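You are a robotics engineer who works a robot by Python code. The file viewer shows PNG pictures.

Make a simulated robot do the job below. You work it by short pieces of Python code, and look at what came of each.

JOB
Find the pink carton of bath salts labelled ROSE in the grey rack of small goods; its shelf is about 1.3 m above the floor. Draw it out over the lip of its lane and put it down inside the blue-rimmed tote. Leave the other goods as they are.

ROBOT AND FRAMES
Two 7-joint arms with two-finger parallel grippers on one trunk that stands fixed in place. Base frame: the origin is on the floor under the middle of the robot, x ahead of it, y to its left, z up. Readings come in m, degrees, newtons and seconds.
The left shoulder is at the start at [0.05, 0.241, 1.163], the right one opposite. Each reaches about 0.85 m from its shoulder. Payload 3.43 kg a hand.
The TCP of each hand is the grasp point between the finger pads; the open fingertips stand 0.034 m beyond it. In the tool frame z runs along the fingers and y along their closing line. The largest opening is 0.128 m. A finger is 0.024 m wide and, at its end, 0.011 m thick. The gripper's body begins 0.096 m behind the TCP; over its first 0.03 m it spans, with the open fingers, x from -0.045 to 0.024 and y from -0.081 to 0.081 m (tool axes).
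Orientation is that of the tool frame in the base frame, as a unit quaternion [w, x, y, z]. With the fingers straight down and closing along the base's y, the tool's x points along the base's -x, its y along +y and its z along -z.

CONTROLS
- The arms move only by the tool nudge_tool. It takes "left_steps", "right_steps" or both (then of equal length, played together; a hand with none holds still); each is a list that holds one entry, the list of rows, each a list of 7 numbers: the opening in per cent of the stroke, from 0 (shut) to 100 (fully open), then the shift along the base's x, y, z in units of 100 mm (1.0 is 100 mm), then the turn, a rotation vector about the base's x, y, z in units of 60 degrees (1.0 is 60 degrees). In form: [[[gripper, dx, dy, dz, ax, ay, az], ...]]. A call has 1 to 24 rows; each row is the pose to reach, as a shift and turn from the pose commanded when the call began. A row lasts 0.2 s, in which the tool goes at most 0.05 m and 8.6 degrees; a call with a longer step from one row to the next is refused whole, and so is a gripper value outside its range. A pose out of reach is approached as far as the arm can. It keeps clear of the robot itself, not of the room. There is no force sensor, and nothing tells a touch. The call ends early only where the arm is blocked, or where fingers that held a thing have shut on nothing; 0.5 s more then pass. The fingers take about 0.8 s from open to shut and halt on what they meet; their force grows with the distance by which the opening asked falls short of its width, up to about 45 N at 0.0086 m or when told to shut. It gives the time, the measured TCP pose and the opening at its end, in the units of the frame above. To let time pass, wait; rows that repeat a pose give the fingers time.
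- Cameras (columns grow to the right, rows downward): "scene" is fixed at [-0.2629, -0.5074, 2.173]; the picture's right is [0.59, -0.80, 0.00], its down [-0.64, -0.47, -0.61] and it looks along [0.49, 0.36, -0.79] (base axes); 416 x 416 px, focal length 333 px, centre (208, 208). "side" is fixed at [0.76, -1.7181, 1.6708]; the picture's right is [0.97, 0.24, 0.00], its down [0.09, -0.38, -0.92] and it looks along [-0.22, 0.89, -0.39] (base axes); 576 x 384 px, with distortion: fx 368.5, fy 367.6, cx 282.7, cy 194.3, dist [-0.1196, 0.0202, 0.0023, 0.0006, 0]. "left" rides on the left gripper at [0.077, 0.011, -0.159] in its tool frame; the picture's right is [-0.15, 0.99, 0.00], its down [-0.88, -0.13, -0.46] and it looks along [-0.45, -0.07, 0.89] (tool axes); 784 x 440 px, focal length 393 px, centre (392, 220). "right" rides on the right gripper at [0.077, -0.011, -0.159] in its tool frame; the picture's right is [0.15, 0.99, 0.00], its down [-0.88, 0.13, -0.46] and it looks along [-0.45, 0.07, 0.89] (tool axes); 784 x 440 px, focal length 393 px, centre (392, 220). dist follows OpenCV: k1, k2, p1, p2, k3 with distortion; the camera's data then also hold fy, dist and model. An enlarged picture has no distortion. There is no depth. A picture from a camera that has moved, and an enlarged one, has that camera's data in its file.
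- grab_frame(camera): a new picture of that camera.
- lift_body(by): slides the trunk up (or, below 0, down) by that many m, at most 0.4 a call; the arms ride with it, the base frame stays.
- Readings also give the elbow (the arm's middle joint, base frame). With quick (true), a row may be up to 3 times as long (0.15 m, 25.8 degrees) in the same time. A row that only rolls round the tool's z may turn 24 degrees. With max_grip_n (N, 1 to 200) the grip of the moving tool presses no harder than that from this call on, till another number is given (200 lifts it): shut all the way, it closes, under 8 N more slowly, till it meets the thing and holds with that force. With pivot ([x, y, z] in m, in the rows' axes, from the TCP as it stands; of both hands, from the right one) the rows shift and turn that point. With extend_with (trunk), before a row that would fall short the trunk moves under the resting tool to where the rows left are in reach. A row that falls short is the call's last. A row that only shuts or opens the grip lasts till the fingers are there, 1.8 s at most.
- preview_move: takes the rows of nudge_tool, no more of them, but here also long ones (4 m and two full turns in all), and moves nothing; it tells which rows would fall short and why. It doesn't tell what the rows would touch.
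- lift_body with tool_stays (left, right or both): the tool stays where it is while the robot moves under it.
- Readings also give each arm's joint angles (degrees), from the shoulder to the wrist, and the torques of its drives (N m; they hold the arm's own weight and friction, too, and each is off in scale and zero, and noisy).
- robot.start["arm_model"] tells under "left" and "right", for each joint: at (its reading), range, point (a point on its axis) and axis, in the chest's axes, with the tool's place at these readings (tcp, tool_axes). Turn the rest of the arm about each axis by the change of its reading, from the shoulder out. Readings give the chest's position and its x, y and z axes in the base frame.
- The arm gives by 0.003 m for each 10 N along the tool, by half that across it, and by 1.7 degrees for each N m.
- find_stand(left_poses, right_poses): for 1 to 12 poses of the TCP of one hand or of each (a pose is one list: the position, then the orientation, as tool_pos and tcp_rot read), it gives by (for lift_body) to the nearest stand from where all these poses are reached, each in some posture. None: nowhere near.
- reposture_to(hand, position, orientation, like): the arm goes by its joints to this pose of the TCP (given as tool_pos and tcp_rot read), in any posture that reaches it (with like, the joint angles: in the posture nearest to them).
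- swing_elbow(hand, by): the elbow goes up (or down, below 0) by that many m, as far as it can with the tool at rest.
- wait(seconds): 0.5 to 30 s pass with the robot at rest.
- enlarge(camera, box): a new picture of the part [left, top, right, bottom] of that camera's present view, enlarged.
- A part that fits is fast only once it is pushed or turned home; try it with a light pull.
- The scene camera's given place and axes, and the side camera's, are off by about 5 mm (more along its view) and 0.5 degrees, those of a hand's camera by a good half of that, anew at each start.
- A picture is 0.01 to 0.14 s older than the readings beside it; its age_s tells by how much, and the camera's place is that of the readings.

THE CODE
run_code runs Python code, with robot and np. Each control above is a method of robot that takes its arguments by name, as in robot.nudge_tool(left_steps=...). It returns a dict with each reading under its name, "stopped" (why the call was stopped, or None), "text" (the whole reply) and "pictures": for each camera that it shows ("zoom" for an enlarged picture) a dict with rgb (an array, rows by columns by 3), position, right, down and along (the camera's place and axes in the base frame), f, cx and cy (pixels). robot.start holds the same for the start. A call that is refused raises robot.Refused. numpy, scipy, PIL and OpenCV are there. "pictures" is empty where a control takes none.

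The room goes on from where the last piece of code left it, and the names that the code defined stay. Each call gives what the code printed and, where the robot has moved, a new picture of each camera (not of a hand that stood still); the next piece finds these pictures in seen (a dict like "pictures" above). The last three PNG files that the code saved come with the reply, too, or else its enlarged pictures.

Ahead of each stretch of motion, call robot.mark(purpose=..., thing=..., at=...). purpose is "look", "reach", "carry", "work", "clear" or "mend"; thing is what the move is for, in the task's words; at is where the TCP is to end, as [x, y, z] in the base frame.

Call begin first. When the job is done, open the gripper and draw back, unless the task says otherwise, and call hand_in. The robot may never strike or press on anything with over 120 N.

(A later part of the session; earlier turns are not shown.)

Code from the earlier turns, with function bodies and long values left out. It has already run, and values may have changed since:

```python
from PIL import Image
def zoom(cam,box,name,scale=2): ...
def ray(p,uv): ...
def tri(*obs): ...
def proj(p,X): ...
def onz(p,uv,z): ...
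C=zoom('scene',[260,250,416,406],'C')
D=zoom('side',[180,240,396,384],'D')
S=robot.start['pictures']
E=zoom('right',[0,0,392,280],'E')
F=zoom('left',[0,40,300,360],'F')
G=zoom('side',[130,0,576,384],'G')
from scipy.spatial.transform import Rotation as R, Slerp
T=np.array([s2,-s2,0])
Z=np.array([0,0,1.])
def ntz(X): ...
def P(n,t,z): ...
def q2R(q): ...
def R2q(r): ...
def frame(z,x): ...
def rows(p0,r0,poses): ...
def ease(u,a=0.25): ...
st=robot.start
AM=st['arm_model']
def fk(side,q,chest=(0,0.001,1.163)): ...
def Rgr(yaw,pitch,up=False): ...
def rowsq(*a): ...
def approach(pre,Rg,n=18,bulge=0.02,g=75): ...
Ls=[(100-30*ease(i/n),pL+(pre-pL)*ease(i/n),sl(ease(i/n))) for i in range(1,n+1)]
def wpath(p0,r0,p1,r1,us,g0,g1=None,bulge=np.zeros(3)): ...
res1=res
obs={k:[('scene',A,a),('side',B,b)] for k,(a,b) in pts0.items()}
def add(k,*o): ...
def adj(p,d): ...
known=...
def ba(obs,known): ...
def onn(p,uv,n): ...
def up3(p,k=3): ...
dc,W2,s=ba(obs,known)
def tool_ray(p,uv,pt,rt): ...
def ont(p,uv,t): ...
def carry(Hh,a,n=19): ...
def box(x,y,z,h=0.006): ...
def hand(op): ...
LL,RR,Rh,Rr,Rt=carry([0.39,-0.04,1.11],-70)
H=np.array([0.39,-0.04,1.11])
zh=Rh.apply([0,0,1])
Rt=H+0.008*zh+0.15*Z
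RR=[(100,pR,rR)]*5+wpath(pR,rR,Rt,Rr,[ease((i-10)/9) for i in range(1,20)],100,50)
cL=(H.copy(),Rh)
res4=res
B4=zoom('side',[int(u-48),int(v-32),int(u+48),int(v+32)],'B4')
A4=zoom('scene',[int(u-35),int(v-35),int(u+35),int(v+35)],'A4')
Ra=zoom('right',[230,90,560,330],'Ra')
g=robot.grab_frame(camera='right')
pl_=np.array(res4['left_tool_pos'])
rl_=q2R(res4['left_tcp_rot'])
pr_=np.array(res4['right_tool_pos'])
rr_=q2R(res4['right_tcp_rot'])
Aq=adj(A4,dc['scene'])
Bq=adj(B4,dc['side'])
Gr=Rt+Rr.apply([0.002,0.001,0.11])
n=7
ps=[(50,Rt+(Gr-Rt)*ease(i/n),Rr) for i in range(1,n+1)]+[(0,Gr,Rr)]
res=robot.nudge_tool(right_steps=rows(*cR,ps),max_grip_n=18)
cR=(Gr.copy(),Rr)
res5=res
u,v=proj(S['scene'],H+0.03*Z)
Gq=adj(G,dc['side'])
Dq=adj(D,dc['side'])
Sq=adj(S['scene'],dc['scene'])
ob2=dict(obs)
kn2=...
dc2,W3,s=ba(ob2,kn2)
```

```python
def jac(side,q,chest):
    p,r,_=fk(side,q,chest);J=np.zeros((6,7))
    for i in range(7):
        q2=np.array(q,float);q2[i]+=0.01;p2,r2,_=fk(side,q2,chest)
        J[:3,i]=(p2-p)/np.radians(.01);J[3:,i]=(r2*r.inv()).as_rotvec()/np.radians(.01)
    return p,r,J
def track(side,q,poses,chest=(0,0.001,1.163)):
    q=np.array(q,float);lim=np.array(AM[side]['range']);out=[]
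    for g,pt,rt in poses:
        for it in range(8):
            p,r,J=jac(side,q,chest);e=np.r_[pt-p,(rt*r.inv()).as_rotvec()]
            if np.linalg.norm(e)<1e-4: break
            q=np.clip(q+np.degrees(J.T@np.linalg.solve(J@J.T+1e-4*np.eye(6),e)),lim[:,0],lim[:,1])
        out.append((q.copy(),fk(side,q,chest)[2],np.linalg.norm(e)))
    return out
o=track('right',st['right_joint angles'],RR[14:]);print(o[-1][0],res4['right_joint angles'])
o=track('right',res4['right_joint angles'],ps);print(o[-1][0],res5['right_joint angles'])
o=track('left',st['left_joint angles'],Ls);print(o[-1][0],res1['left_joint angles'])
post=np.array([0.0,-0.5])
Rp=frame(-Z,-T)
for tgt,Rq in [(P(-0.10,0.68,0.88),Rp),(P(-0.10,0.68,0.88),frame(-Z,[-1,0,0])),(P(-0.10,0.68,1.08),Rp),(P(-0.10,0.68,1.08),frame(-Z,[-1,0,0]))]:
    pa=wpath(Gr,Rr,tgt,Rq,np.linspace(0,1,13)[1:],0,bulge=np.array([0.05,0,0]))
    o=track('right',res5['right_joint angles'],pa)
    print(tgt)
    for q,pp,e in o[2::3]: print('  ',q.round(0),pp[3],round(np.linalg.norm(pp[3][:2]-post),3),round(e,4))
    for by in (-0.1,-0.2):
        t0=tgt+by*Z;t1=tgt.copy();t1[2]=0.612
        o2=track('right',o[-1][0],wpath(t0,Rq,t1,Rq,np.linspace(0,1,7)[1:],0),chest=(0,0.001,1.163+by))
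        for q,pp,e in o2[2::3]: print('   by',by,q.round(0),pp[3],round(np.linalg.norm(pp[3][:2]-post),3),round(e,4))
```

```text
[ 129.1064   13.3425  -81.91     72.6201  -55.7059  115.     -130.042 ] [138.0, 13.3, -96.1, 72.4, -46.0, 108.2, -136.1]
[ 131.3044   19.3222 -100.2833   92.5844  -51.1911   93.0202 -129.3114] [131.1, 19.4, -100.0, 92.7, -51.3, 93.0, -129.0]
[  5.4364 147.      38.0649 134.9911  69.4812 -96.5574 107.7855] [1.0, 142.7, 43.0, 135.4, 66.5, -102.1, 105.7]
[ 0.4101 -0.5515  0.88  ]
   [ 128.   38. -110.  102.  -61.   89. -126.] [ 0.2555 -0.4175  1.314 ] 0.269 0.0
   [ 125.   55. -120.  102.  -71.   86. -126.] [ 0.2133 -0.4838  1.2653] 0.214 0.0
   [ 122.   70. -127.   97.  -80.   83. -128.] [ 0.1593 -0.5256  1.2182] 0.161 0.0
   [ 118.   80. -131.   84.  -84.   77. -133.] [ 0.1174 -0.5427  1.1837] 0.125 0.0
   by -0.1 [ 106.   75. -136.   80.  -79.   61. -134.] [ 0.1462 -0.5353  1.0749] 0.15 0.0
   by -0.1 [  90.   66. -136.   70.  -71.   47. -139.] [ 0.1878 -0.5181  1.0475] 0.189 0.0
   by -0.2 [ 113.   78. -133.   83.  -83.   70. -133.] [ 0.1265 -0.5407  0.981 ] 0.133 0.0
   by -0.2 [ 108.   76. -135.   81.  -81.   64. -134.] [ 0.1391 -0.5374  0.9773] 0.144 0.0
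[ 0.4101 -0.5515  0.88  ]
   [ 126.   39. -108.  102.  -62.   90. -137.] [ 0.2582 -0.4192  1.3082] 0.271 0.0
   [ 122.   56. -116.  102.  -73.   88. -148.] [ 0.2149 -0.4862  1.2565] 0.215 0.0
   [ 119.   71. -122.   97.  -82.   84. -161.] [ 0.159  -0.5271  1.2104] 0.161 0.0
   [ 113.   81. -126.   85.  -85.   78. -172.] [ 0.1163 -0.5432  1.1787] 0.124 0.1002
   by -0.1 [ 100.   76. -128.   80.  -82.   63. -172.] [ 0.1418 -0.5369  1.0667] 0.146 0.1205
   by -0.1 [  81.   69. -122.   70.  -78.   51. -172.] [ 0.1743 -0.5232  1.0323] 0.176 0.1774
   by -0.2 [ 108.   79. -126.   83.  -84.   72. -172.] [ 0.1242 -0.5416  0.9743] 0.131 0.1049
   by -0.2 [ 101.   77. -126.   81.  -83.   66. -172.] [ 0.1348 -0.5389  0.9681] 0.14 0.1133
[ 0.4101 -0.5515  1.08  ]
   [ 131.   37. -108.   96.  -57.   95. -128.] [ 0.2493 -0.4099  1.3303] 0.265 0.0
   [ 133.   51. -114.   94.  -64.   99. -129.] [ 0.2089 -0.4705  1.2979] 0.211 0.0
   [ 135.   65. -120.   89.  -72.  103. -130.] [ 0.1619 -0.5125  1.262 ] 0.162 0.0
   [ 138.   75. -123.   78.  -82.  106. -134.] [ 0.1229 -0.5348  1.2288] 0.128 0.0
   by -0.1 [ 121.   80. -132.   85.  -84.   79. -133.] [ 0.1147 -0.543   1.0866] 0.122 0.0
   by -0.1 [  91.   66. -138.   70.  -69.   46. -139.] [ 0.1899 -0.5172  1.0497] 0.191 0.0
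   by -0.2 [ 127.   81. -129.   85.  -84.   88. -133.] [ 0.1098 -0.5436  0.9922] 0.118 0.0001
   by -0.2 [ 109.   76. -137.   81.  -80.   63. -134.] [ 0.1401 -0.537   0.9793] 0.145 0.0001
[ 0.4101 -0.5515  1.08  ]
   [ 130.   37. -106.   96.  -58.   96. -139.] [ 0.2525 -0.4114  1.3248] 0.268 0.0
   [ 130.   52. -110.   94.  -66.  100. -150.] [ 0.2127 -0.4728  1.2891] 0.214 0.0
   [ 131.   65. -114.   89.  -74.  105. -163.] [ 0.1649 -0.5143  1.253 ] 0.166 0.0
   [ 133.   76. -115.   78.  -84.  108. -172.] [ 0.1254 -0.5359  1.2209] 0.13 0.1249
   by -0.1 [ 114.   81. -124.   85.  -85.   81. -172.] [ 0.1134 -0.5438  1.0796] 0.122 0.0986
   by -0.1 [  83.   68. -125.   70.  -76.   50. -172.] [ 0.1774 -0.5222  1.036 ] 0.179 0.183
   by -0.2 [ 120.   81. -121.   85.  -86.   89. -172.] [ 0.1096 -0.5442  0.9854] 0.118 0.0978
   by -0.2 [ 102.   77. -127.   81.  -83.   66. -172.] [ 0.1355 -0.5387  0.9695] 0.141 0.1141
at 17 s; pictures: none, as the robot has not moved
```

```python
over=P(-0.08,0.76,0.93)
n=18
sl=Slerp([0,1],R.concatenate([Rr,Rp]))
CR=[]
for i in range(1,n+1):
    u=ease(i/n,0.25)
    CR.append((0,Gr+(over-Gr)*u+np.array([0.085,0,0.02])*np.sin(np.pi*u),sl(u)))
o=track('right',res5['right_joint angles'],CR)
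shR=np.array([0.05,-0.24,1.163])
for (g,p,r),(q,pp,e) in zip(CR,o):
    ax=(pp[5]-shR)/np.linalg.norm(pp[5]-shR)
    worst=min(np.linalg.norm((shR+R.from_rotvec(ax*a).apply(pp[3]-shR))[:2]-post) for a in np.linspace(0,6.28,60))
    print(p,q.round(0),pp[3],round(np.linalg.norm(pp[3][:2]-post),3),round(worst,3))
by=-0.18
t1=over.copy();t1[2]=0.605
for q,pp,e in track('right',o[-1][0],wpath(over+by*Z,Rp,t1,Rp,[.33,.66,1],0),chest=(0,0.001,1.163+by)): print(q.round(0),pp[3],round(np.linalg.norm(pp[3][:2]-post),3),e)
print(robot.preview_move(right_steps=rows(*cR,CR+[(0,t1-by*Z,Rp)]))['text'])
rows(*cR,CR)
LB=[(70,H,Rh)]+[(70,H-0.07*ease(i/4)*zh,Rh) for i in range(1,5)]
print(robot.preview_move(left_steps=rows(*cL,LB))['text'])
print('ring',[onz(Gq,(712,222),z) for z in (1.3,1.4,1.45,1.5)])
```

```text
[ 0.3935 -0.0518  1.1487] [ 131.   20. -100.   93.  -52.   93. -129.] [ 0.2774 -0.3276  1.3557] 0.327 0.299
[ 0.4023 -0.0653  1.1448] [ 131.   22. -101.   93.  -53.   93. -130.] [ 0.2768 -0.3369  1.3519] 0.321 0.295
[ 0.4168 -0.0878  1.1383] [ 130.   25. -103.   93.  -54.   93. -130.] [ 0.2755 -0.3515  1.3454] 0.313 0.289
[ 0.4366 -0.1193  1.1291] [ 129.   28. -105.   92.  -56.   93. -131.] [ 0.2731 -0.3698  1.336 ] 0.303 0.283
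[ 0.4597 -0.1586  1.1171] [ 128.   32. -108.   90.  -59.   94. -133.] [ 0.2694 -0.3896  1.3243] 0.291 0.275
[ 0.4807 -0.1991  1.1042] [ 126.   36. -111.   88.  -61.   93. -135.] [ 0.2652 -0.4069  1.3126] 0.281 0.269
[ 0.4983 -0.2396  1.0905] [ 125.   39. -113.   85.  -64.   93. -136.] [ 0.2606 -0.4219  1.3012] 0.272 0.264
[ 0.5117 -0.2801  1.0758] [ 124.   42. -115.   82.  -66.   93. -138.] [ 0.2553 -0.4356  1.2901] 0.263 0.258
[ 0.5207 -0.3206  1.06  ] [ 122.   45. -117.   79.  -68.   92. -139.] [ 0.2491 -0.4484  1.2791] 0.254 0.251
[ 0.5251 -0.3611  1.0432] [ 121.   49. -119.   76.  -70.   91. -140.] [ 0.2417 -0.4608  1.2681] 0.245 0.244
[ 0.525  -0.4016  1.0253] [ 120.   52. -120.   74.  -71.   90. -141.] [ 0.233  -0.4728  1.2571] 0.235 0.234
[ 0.5209 -0.4421  1.0064] [ 119.   55. -122.   71.  -72.   88. -141.] [ 0.2232 -0.4842  1.246 ] 0.224 0.224
[ 0.5132 -0.4826  0.9868] [ 117.   58. -123.   69.  -74.   87. -142.] [ 0.2131 -0.4945  1.2349] 0.213 0.213
[ 0.5031 -0.522   0.967 ] [ 116.   61. -124.   65.  -74.   85. -144.] [ 0.2039 -0.5029  1.2243] 0.204 0.203
[ 0.4937 -0.5535  0.9509] [ 114.   63. -125.   62.  -74.   83. -145.] [ 0.198  -0.5081  1.2159] 0.198 0.196
[ 0.4866 -0.576   0.9393] [ 112.   64. -125.   59.  -74.   82. -146.] [ 0.1953 -0.5107  1.2099] 0.196 0.193
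[ 0.4823 -0.5895  0.9323] [ 111.   64. -125.   57.  -73.   82. -147.] [ 0.1944 -0.5117  1.2063] 0.195 0.191
[ 0.4808 -0.594   0.93  ] [ 111.   64. -125.   56.  -73.   81. -147.] [ 0.1943 -0.512   1.2051] 0.195 0.191
[ 104.   64. -126.   55.  -71.   75. -148.] [ 0.2009 -0.5104  1.0091] 0.201 9.056914210358451e-05
[  97.   62. -126.   52.  -68.   69. -149.] [ 0.2117 -0.5052  0.9906] 0.212 8.145240951515675e-07
[  88.   58. -125.   47.  -64.   64. -152.] [ 0.226  -0.4956  0.9663] 0.226 1.6076001946512414e-06
rows 19 max step [0.145  4.8148]
every row is in reach
rows 18 max step [0.0474 4.8148]
rows 5 max step [0.0233 0.    ]
every row is in reach
ring [array([0.7342, 0.8265, 1.3   ]), array([0.7402, 0.1397, 1.4   ]), array([ 0.7432, -0.2037,  1.45  ]), array([ 0.7463, -0.5471,  1.5   ])]
at 17 s; pictures: scene, side
```

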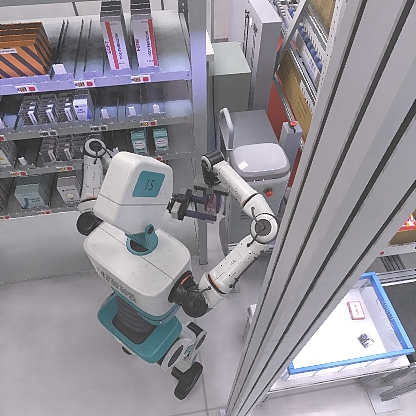

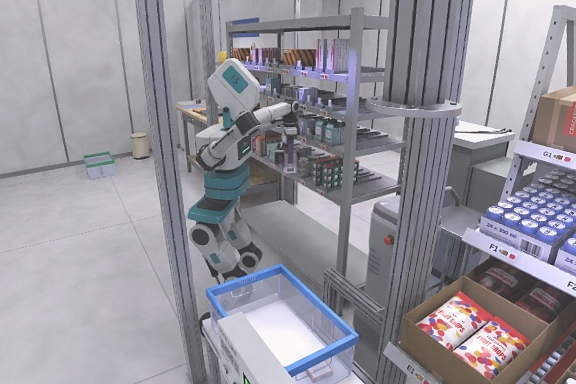

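```python
robot.mark(purpose='clear',thing='pink ROSE bath salts carton',at=[float(v) for v in LB[-1][1]])
res=robot.nudge_tool(left_steps=rows(*cL,LB));cL=(LB[-1][1].copy(),Rh)
print(res['stopped'],res['left_opening'],res['right_opening'],res['left_tool_pos'],res['right_tool_pos']);res6=res
L6=robot.grab_frame(camera='left')['pictures']['left'];Image.fromarray(L6['rgb']).save('L6.png')
if res['stopped'] is None and res['right_opening']>0.028:
    robot.mark(purpose='carry',thing='pink ROSE bath salts carton',at=[float(v) for v in over])
    res=robot.nudge_tool(right_steps=rows(*cR,CR));cR=(over.copy(),Rp);res7=res
    print(res['text'])
```

```text
rows 5 max step [0.0233 0.    ]
None 0.0898 0.0337 [0.3657, 0.024, 1.1105] [0.3908, -0.048, 1.1487]
rows 18 max step [0.0474 4.8148]
clock: 24.4
left_tool_pos: [0.366, 0.0242, 1.1104]
left_tcp_rot: [0.58, 0.405, 0.58, -0.404]
left_opening: 0.0898
left_joint angles: [-54.0, 122.1, 36.0, 141.3, -82.6, -28.6, 168.4]
left_joint torques: [8.07, 2.24, 5.02, 0.15, -0.14, -1.19, 0.03]
left_elbow: [0.2008, 0.5007, 1.2513]
right_tool_pos: [0.4811, -0.5944, 0.9309]
right_tcp_rot: [0.0, 0.381, 0.924, 0.001]
right_opening: 0.0337
right_joint angles: [109.2, 65.0, -122.0, 56.4, -75.0, 82.5, -146.9]
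right_joint torques: [14.32, -3.76, 6.82, -2.54, 0.1, 0.17, 0.07]
right_elbow: [0.1919, -0.5146, 1.2009]
right joints allow a turn about the tool's z of: [320.0, -20.0]
trunk travel left (down, up): [-0.335, 0.066]
chest position: [-0.0002, -0.0004, 1.162]
chest axes: [[1.0, 0.0, -0.0002], [0.0, 1.0, 0.0002], [0.0002, -0.0002, 1.0]]
at 24 s; pictures: scene, right, left, side, L6.png
```

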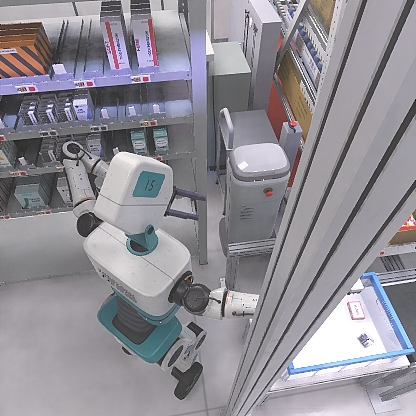

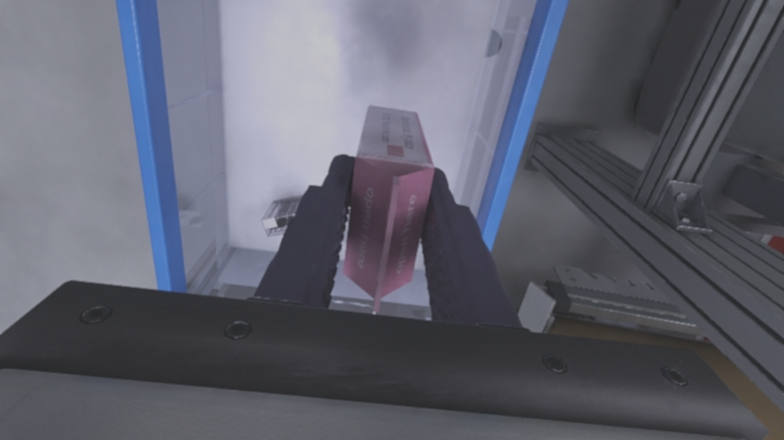

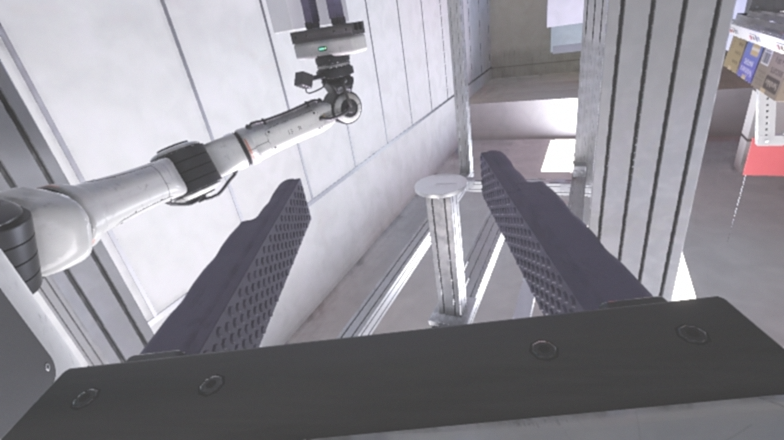

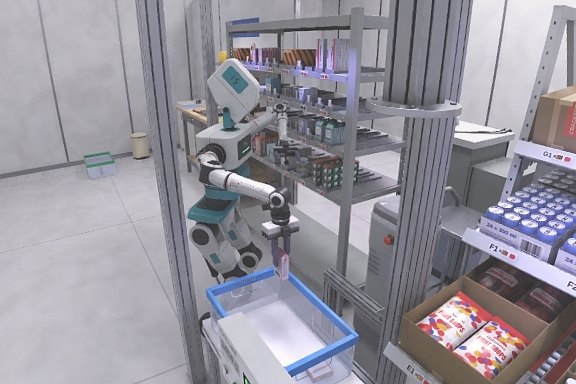

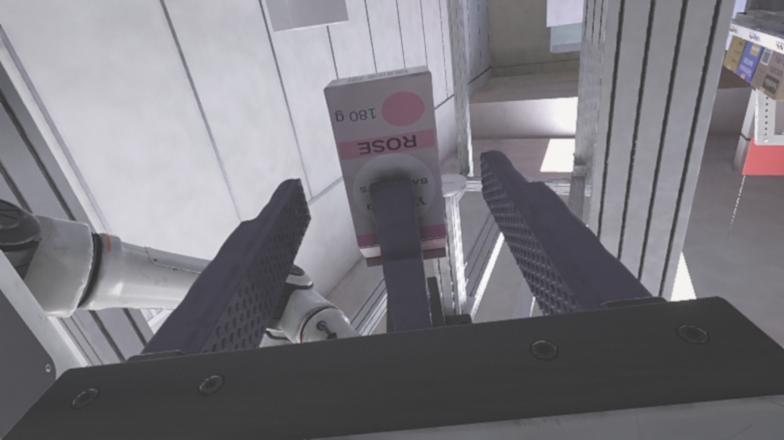

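```python
R7=seen['right'];R7q=adj(R7,dc2['right'])
for uv in [(537,2),(478,215),(568,2),(493,245),(156,2),(185,285)]: print(uv,ntz(onz(R7q,uv,0.718)),ntz(onz(R7q,uv,0.695)))
p7=np.array(res7['right_tool_pos']);r7=q2R(res7['right_tcp_rot'])
for uv in [(369,105),(417,111)]:
    o,d=tool_ray(R7q,uv,p7,r7);print('bottom edge',o+d*(0.0285-o[0])/d[0])
print(ntz(res7['left_elbow']))
A7=zoom('scene',[35,115,125,205],'A7')
Rc=zoom('right',[180,90,480,290],'Rc')
D7=zoom('side',[215,230,365,384],'D7')
```

```text
(537, 2) [0.0299 0.6555 0.718 ] [0.0373 0.6538 0.695 ]
(478, 215) [0.0294 0.8549 0.718 ] [0.0368 0.8655 0.695 ]
(568, 2) [0.0553 0.6518 0.718 ] [0.0644 0.6499 0.695 ]
(493, 245) [0.0548 0.8886 0.718 ] [0.0638 0.9013 0.695 ]
(156, 2) [-0.2811  0.7007  0.718 ] [-0.2929  0.7018  0.695 ]
(185, 285) [-0.2848  0.9907  0.718 ] [-0.2968  1.0097  0.695 ]
bottom edge [ 0.0285 -0.0152  0.0824]
bottom edge [0.0285 0.0141 0.085 ]
[ 0.496  -0.2121  1.2513]
A7 {'position': array([-0.2629, -0.5074,  2.173 ]), 'right': array([ 0.5944, -0.8042,  0.    ]), 'down': array([-0.6358, -0.47  , -0.6123]), 'along': array([ 0.4924,  0.3639, -0.7906]), 'f': 3075.8, 'cx': 1599.2, 'cy': 859.8, 'age_s': 0.133} (832, 832, 3)
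Rc {'position': array([ 0.4172, -0.5479,  1.0902]), 'right': array([0.5952, 0.8035, 0.0037]), 'down': array([ 0.7146, -0.5315,  0.4548]), 'along': array([ 0.3674, -0.268 , -0.8906]), 'f': 1729.8, 'cx': 1056.8, 'cy': 572.0, 'age_s': 0.129} (880, 1568, 3)
D7 {'position': array([ 0.76  , -1.7181,  1.6708]), 'right': array([0.9717, 0.2364, 0.    ]), 'down': array([ 0.0928, -0.3813, -0.9198]), 'along': array([-0.2174,  0.8937, -0.3924]), 'f': 1757.4, 'cx': 539.8, 'cy': -171.0, 'age_s': 0.112} (768, 1152, 3)
at 24 s; pictures: A7.png, Rc.png, D7.png
```

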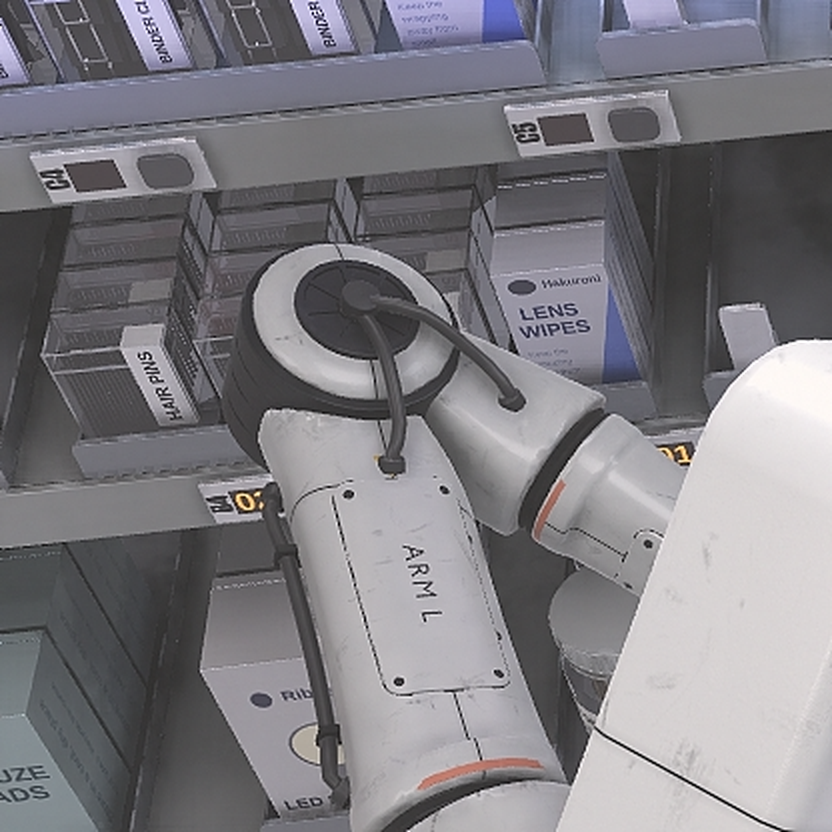

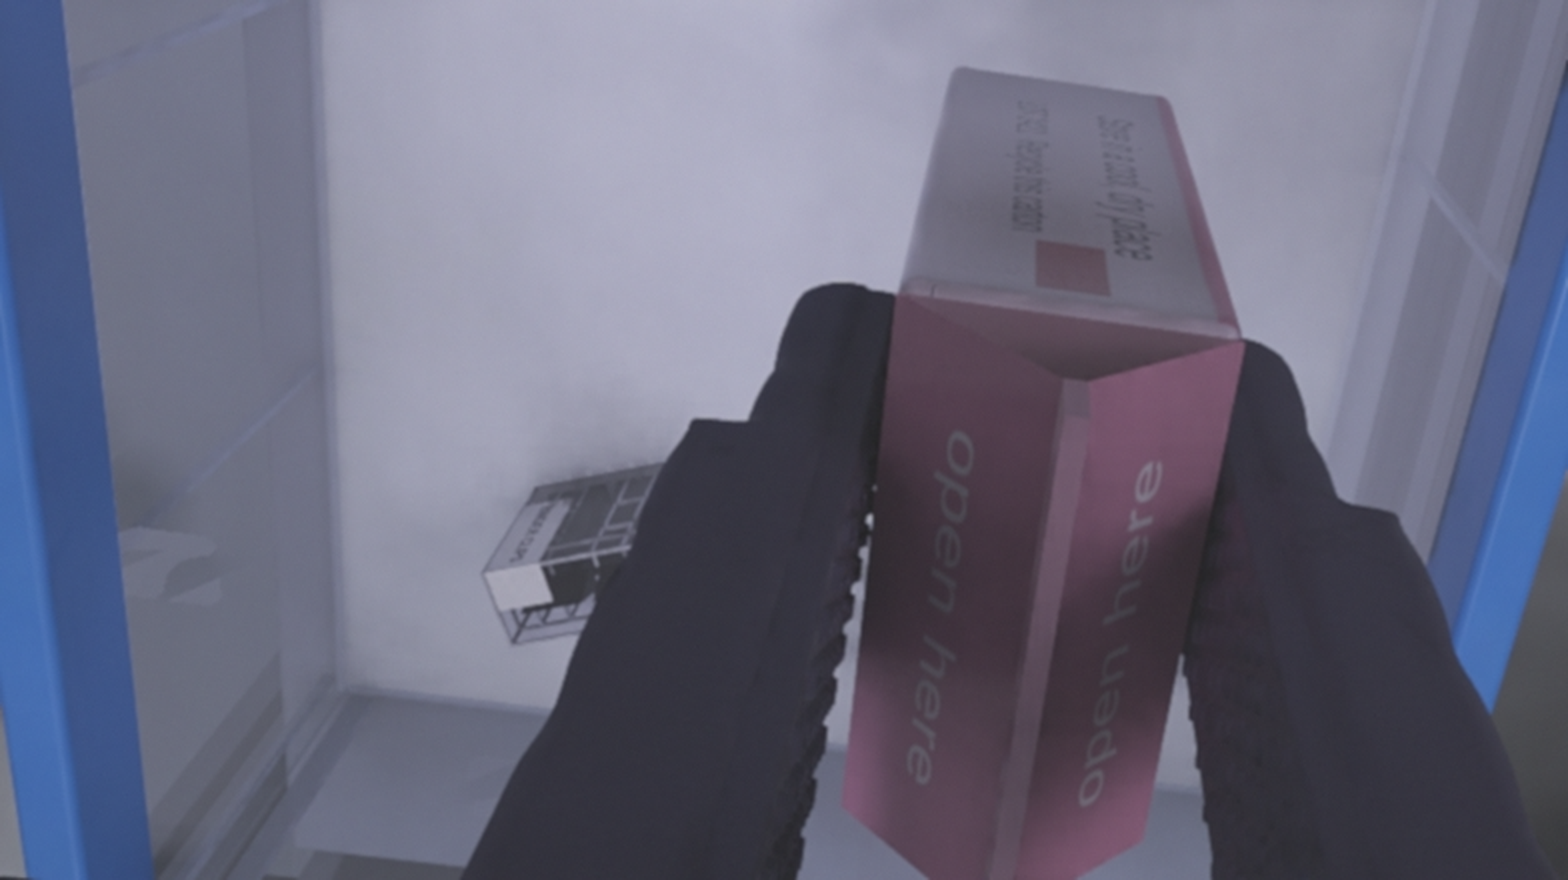

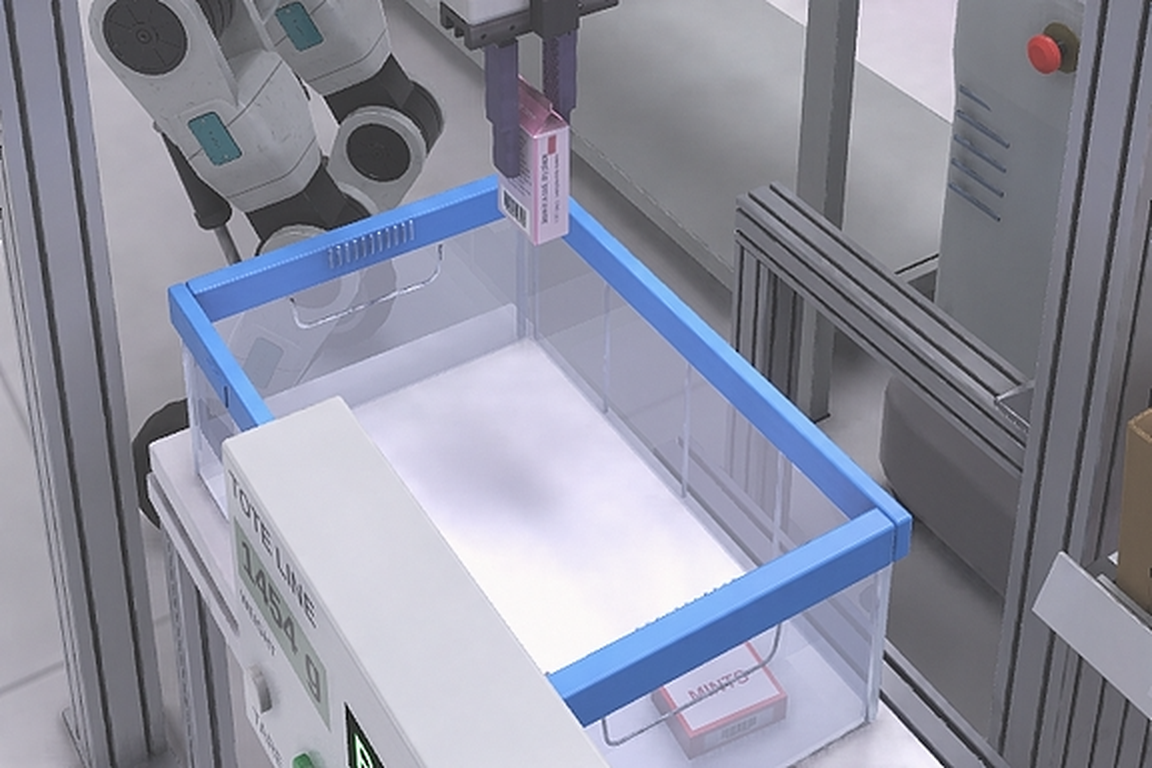

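```python
robot.mark(purpose='carry',thing='pink ROSE bath salts carton',at=[float(v) for v in P(-0.095,0.76,0.615)])
res=robot.lift_body(by=-0.17);res8=res
print(res['text'])
Rd=zoom('right',[0,60,480,330],'Rd')
C8=zoom('scene',[330,290,400,360],'C8')
D8=zoom('side',[215,230,365,384],'D8')
```

```text
clock: 27.1
left_tool_pos: [0.3669, 0.0253, 0.9404]
left_tcp_rot: [0.581, 0.405, 0.58, -0.403]
left_opening: 0.0898
left_joint angles: [-53.9, 122.2, 36.0, 141.2, -82.6, -28.7, 168.4]
left_joint torques: [7.55, 2.6, 4.83, -0.27, -0.28, -1.29, 0.01]
left_elbow: [0.2021, 0.495, 1.085]
right_tool_pos: [0.4807, -0.5931, 0.761]
right_tcp_rot: [0.001, 0.382, 0.924, 0.003]
right_opening: 0.0337
right_joint angles: [108.7, 64.8, -121.4, 56.0, -75.1, 82.7, -147.0]
right_joint torques: [14.0, -3.69, 6.58, -1.81, 0.04, -0.07, 0.14]
right_elbow: [0.1935, -0.5136, 1.032]
trunk travel left (down, up): [-0.165, 0.236]
chest position: [-0.0005, 0.0007, 0.9939]
chest axes: [[1.0, 0.0, -0.0002], [0.0, 1.0, 0.0002], [0.0002, -0.0002, 1.0]]
Rd {'position': array([ 0.4182, -0.5483,  0.9208]), 'right': array([0.595 , 0.8037, 0.0052]), 'down': array([ 0.7148, -0.5319,  0.4541]), 'along': array([ 0.3677, -0.2664, -0.8909]), 'f': 1281.4, 'cx': 1277.6, 'cy': 521.4, 'age_s': 0.115} (880, 1568, 3)
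C8 {'position': array([-0.2629, -0.5074,  2.173 ]), 'right': array([ 0.5944, -0.8042,  0.    ]), 'down': array([-0.6358, -0.47  , -0.6123]), 'along': array([ 0.4924,  0.3639, -0.7906]), 'f': 3954.6, 'cx': -1450.0, 'cy': -974.6, 'age_s': 0.119} (832, 832, 3)
D8 {'position': array([ 0.76  , -1.7181,  1.6708]), 'right': array([0.9717, 0.2364, 0.    ]), 'down': array([ 0.0928, -0.3813, -0.9198]), 'along': array([-0.2174,  0.8937, -0.3924]), 'f': 1757.4, 'cx': 539.8, 'cy': -171.0, 'age_s': 0.131} (768, 1152, 3)
at 27 s; pictures: scene, right, left, side, Rd.png, C8.png, D8.png
```

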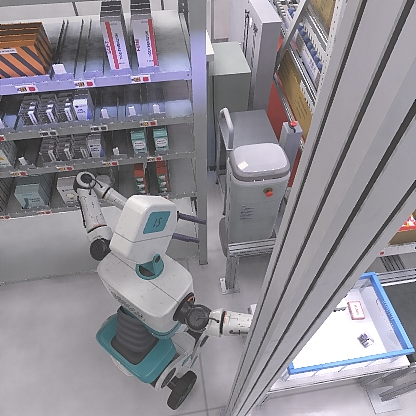

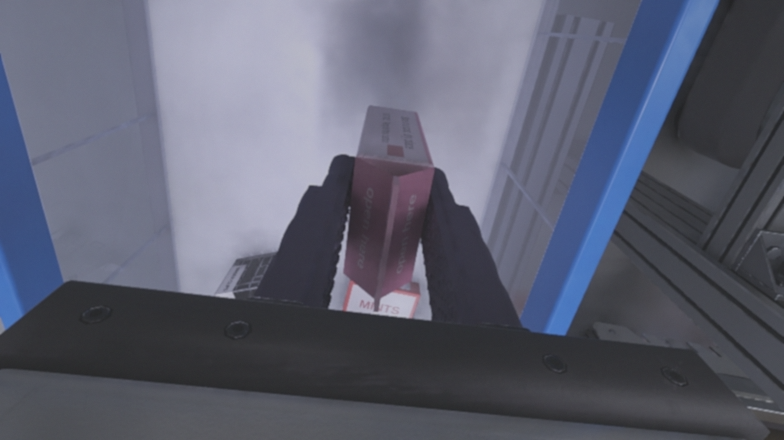

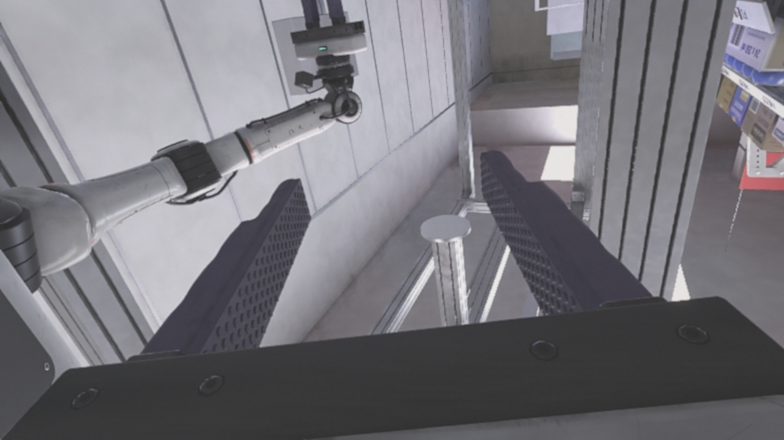

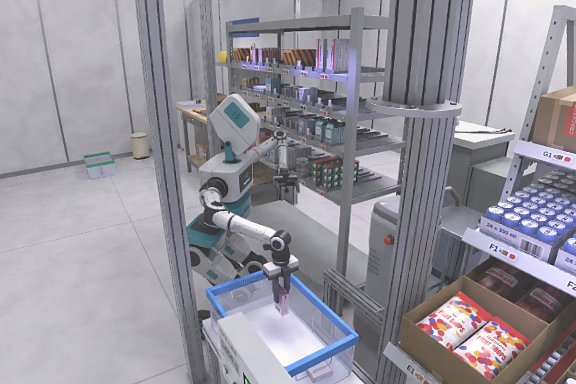

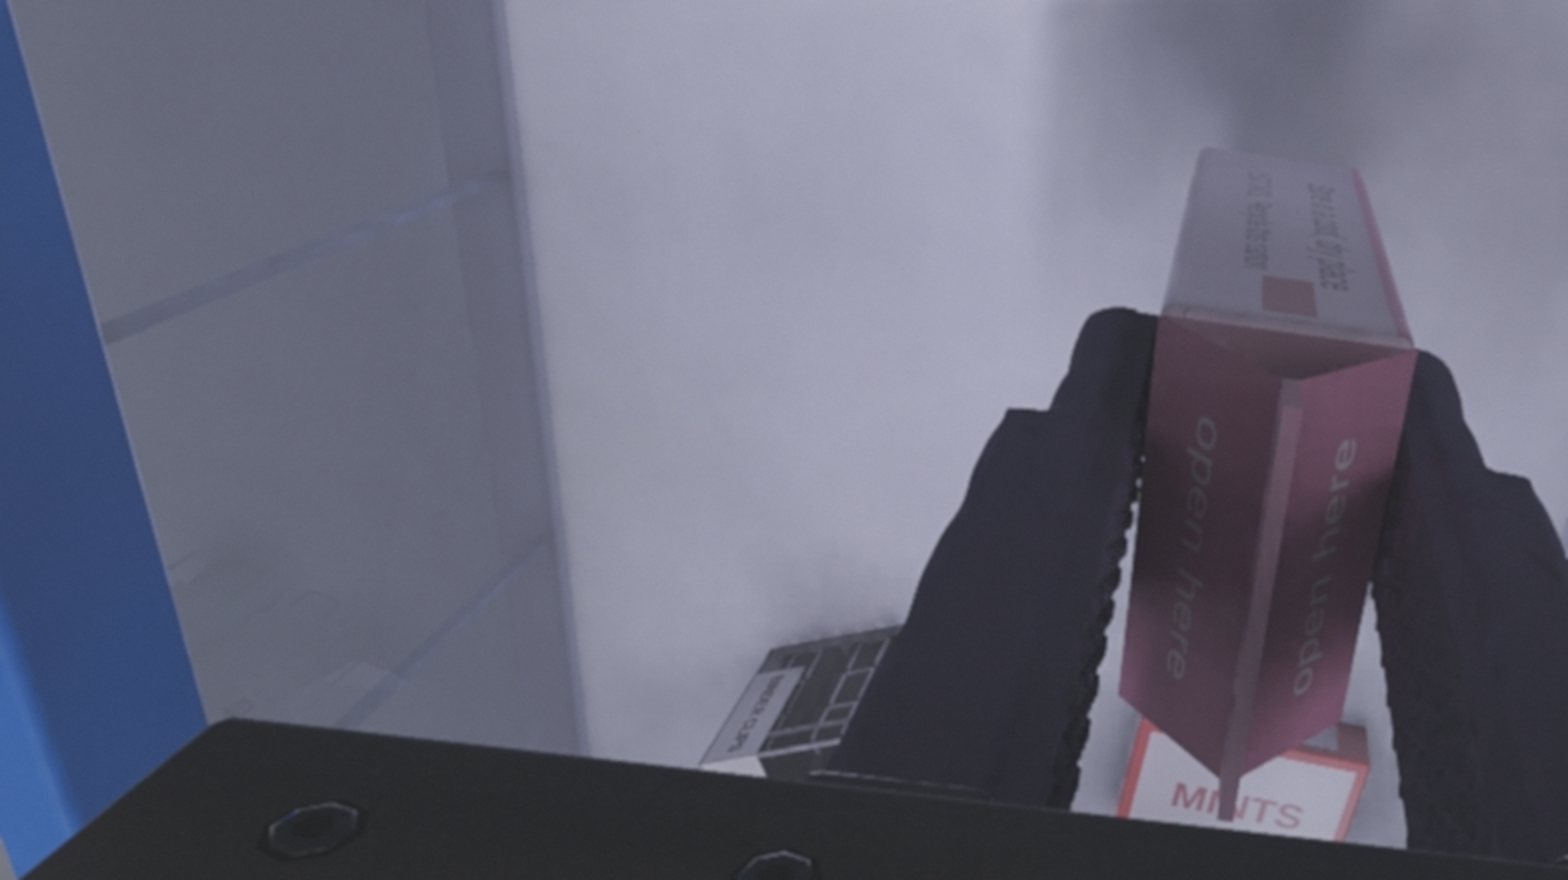

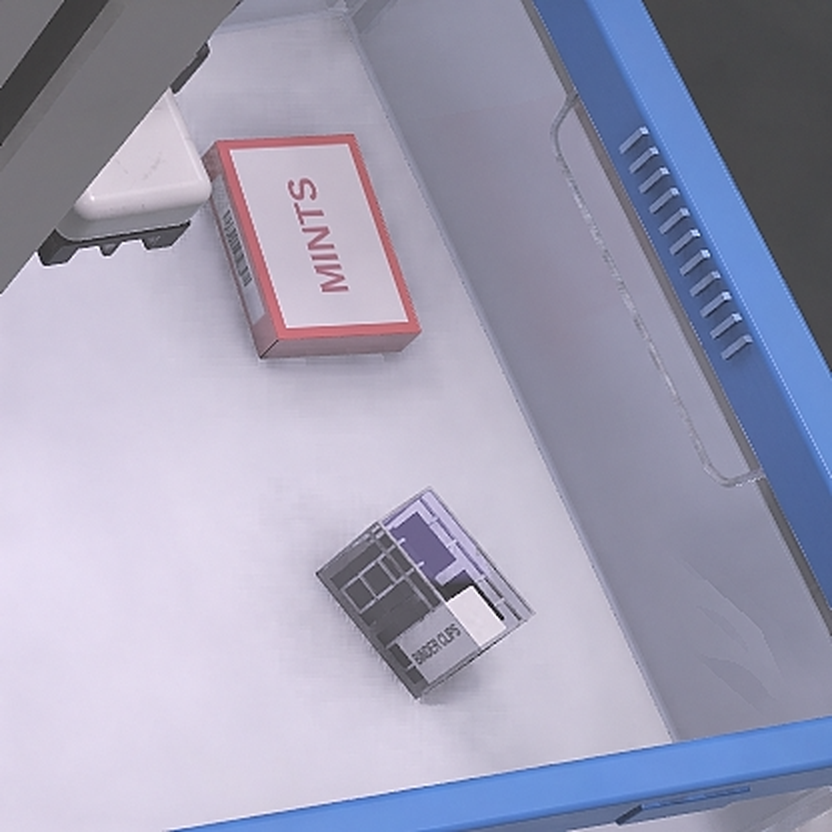

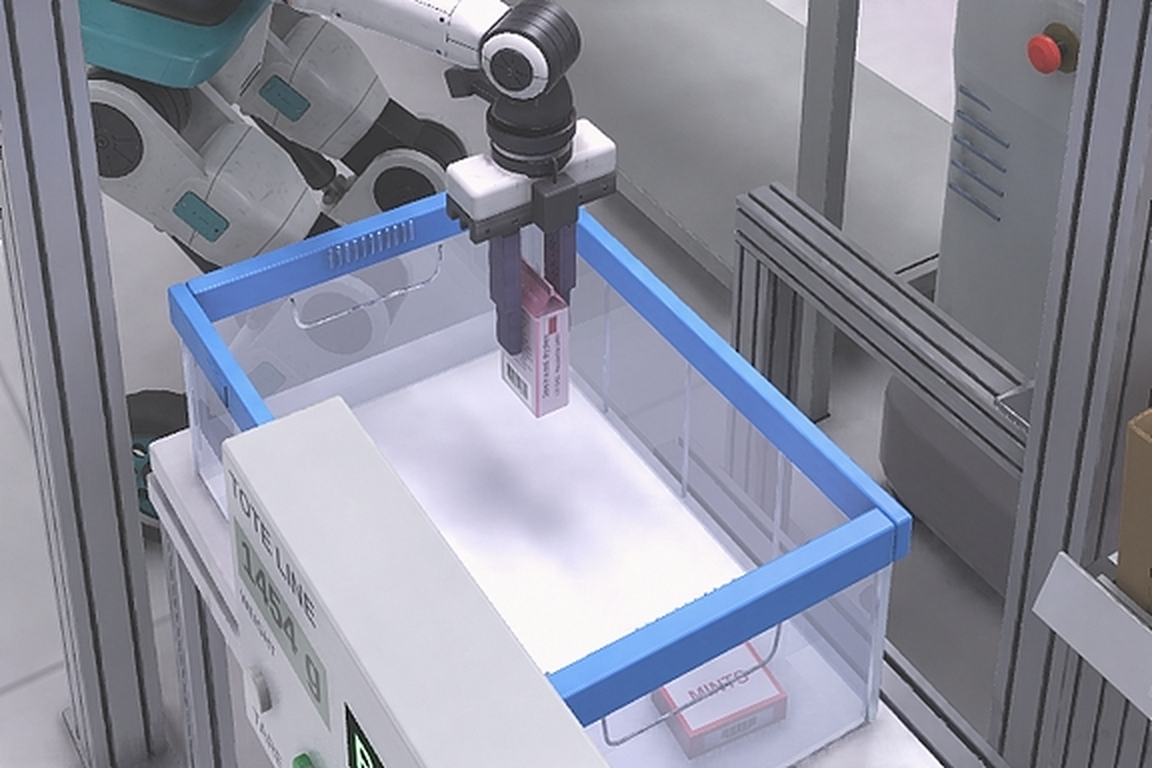

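```python
p8=np.array(res8['right_tool_pos']);r8=q2R(res8['right_tcp_rot'])
ob3={k:v for k,v in ob2.items() if k in ('finR','finL','C6TL','C6BR','D6BR','pushTL','lpTL','hf1','hf2','tFarR','tNearL')}
ob3.update({'tFarL':[('side',D,(540,121)),('right',E,(893,415)),('left',F,(203,368))],
'cB':[('right',Rc,(535,487)),('right',Rd,(771,650)),('scene',C8,(417,699)),('right',E,(229,377))],
'cT':[('right',Rc,(483,572)),('right',Rd,(700,765)),('scene',C8,(483,652)),('right',E,(149,402))],
'cB2':[('scene',C8,(316,573)),('right',E,(305,419))],
'm4b':[('right',Rd,(1367,727)),('scene',C8,(202,158))],
'm4':[('right',Rd,(1369,764)),('scene',C8,(218,140)),('side',D,(772,629))],
'm1':[('scene',C8,(279,339)),('right',E,(384,531))],
'm1b':[('scene',C8,(260,358)),('right',E,(397,525))],
'm2':[('scene',C8,(421,331)),('right',E,(322,574)),('side',D,(702,729))],
'm2b':[('scene',C8,(402,351)),('side',D,(704,753))],
'm3':[('scene',C8,(354,134)),('right',E,(409,662)),('side',D,(809,685))],
'fNearR':[('right',Rc,(342,688)),('right',E,(62,374))],
'rib':[('right',Rc,(308,374)),('right',Rd,(545,540)),('right',E,(155,258))]})
kn3=kn2+[('side',D7,(537,245),p7+r7.apply([-0.0285,-0.016,0.087]),2),('side',D8,(538,418),p8+r8.apply([-0.0285,-0.016,0.087]),2)]
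dc3,W4,s=ba(ob3,kn3);print(dc3,np.sqrt(np.mean(s.fun**2)))
for k in ob3:
    if k not in obs: print(k,ntz(W4[k]),[np.round(proj(adj(p,dc3[c]),W4[k])-uv,1) for c,p,uv in ob3[k]])
for c,p,uv,x,_ in kn3: print(c,np.round(proj(adj(p,dc3[c]),x)-uv,1),end='; ')
Dq=adj(D8,dc3['side'])
print();print([ntz(onz(Dq,uv,0.527)) for uv in [(527,337),(360,408),(600,415),(735,565)]])
R8q=adj(seen['right'],dc3['right'])
print([ntz(onz(R8q,uv,0.527)) for uv in [(546,2),(484,215),(149,2),(178,285)]])
```

```text
{'scene': array([-0.    ,  0.0003,  0.0084, -0.0057,  0.0016,  0.0056]), 'side': array([-0.0013, -0.0009,  0.0018,  0.0011,  0.0006,  0.0041]), 'left': array([ 0.0022, -0.    ,  0.0068,  0.0007, -0.0079,  0.0008]), 'right': array([ 0.0023,  0.0017,  0.0002, -0.0027,  0.0013,  0.0081])} 0.6855109224793614
tFarR [0.0483 1.0648 0.7263] [array([-0.1, -1. ]), array([2.4, 0.7]), array([ 1.2, -0.5])]
tNearL [-0.3098  0.5328  0.722 ] [array([-1.9,  0.5]), array([-0. , -1.6])]
hf1 [0.2173 0.299  1.1859] [array([-0. ,  0.6]), array([-1.2, -0.1]), array([-0.1,  0.6])]
hf2 [0.2681 0.3226 1.1855] [array([ 1. , -0.9]), array([0.6, 0. ]), array([ 0.5, -0.8])]
tFarL [0.0548 0.5374 0.7229] [array([2.8, 0.8]), array([1. , 0.4]), array([-2.1, -1.4])]
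cB [-0.2335  0.9633  0.5236] [array([2.2, 0.6]), array([-1.3, -1.1]), array([-0.3,  0.5]), array([-1.2,  1.4])]
cT [-0.2336  0.9635  0.5908] [array([0.3, 1.8]), array([-2.6, -1. ]), array([-0.1, -0.2]), array([4.2, 0.6])]
cB2 [-0.1829  0.9418  0.5291] [array([-0.2,  0.2]), array([-0.2,  0.5])]
m4b [-0.0103  0.9699  0.5216] [array([-0.1, -0.1]), array([ 0. , -0.1])]
m4 [-0.012   0.9672  0.548 ] [array([ 0., -0.]), array([ 0.1, -1.2]), array([-2.6,  1. ])]
m1 [-0.0956  0.9591  0.5434] [array([-0.7,  0.9]), array([-0.5,  3.5])]
m1b [-0.097   0.9565  0.5274] [array([ 0.4, -0.6]), array([ 0.3, -1.5])]
m2 [-0.1036  1.0137  0.5522] [array([-0.7,  0.4]), array([-1.4, -0.7]), array([ 3.6, -0.2])]
m2b [-0.1043  1.0142  0.5299] [array([-0. ,  0.3]), array([ 0.4, -0.2])]
m3 [-0.0203  1.0228  0.5524] [array([0.5, 0.2]), array([0.9, 0.6]), array([-0.6, -0.1])]
fNearR [-0.3152  1.074   0.4989] [array([ 1.8, -0.1]), array([-2.1, -1.7])]
rib [-0.3159  0.9355  0.5119] [array([ 2.8, -0. ]), array([-0.4,  0.4]), array([-1. , -6.6])]
scene [1.8 0.4]; scene [-7.4  2.8]; left [6.8 0.6]; left [-0.9  0.6]; right [-2.4  3.1]; right [-10.2  -3.1]; side [-0.  -1.3]; scene [-0.2 -1.8]; side [-0.   0.3]; side [ 0.1 -0.4]; 
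[array([0.041, 0.543, 0.527]), array([-0.1445,  0.5474,  0.527 ]), array([0.0419, 0.6735, 0.527 ]), array([0.0394, 0.8834, 0.527 ])]
[array([0.0469, 0.6523, 0.527 ]), array([0.0444, 0.8641, 0.527 ]), array([-0.2974,  0.7014,  0.527 ]), array([-0.3039,  1.0085,  0.527 ])]
at 27 s; pictures: none, as the robot has not moved
```

```python
c0=over-0.17*Z;cR=(c0,Rp)
zs=[0.750,0.728,0.700,0.672,0.649,0.633,0.623,0.617,0.614,0.612]
ps=[(0,P(-0.08-0.015*ease((i+1)/6),0.76,z),Rp) for i,z in enumerate(zs)]
robot.mark(purpose='carry',thing='pink ROSE bath salts carton',at=[float(v) for v in ps[-1][1]])
print(robot.preview_move(right_steps=rows(*cR,ps))['text'])
res=robot.nudge_tool(right_steps=rows(*cR,ps));cR=(ps[-1][1].copy(),Rp);res9=res
print(res['text'],cR[0])
Re=zoom('right',[280,40,520,200],'Re')
D9=zoom('side',[210,300,330,380],'D9')
```

```text
rows 10 max step [0.0282 0.    ]
every row is in reach
rows 10 max step [0.0282 0.    ]
clock: 29.3
left_tool_pos: [0.3667, 0.0257, 0.94]
left_tcp_rot: [0.581, 0.404, 0.58, -0.403]
left_opening: 0.0898
left_joint angles: [-54.1, 122.3, 35.9, 141.2, -82.6, -28.8, 168.4]
left_joint torques: [7.48, 2.7, 5.19, 0.12, -0.18, -1.25, 0.02]
left_elbow: [0.2021, 0.495, 1.085]
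right_tool_pos: [0.4681, -0.6041, 0.6146]
right_tcp_rot: [0.001, 0.383, 0.924, 0.001]
right_opening: 0.0337
right_joint angles: [85.7, 61.2, -119.0, 48.0, -68.1, 64.8, -152.7]
right_joint torques: [13.55, 0.34, 4.06, -2.79, 0.0, -0.39, 0.13]
right_elbow: [0.2136, -0.5041, 0.9721]
right joints allow a turn about the tool's z of: [330.0, -20.0]
trunk travel left (down, up): [-0.165, 0.236]
chest position: [-0.0008, 0.001, 0.994]
chest axes: [[1.0, 0.0, 0.0003], [0.0, 1.0, -0.0003], [-0.0003, 0.0003, 1.0]] [ 0.4702 -0.6046  0.612 ]
Re {'position': array([ 0.4069, -0.5588,  0.7736]), 'right': array([0.5969, 0.8023, 0.0019]), 'down': array([ 0.7138, -0.5322,  0.4553]), 'along': array([ 0.3663, -0.2704, -0.8904]), 'f': 2162.4, 'cx': 740.0, 'cy': 990.0, 'age_s': 0.121} (880, 1568, 3)
D9 {'position': array([ 0.76  , -1.7181,  1.6708]), 'right': array([0.9717, 0.2364, 0.    ]), 'down': array([ 0.0928, -0.3813, -0.9198]), 'along': array([-0.2174,  0.8937, -0.3924]), 'f': 3310.2, 'cx': 694.8, 'cy': -959.6, 'age_s': 0.138} (768, 1152, 3)
at 29 s; pictures: scene, right, left, side, Re.png, D9.png
```

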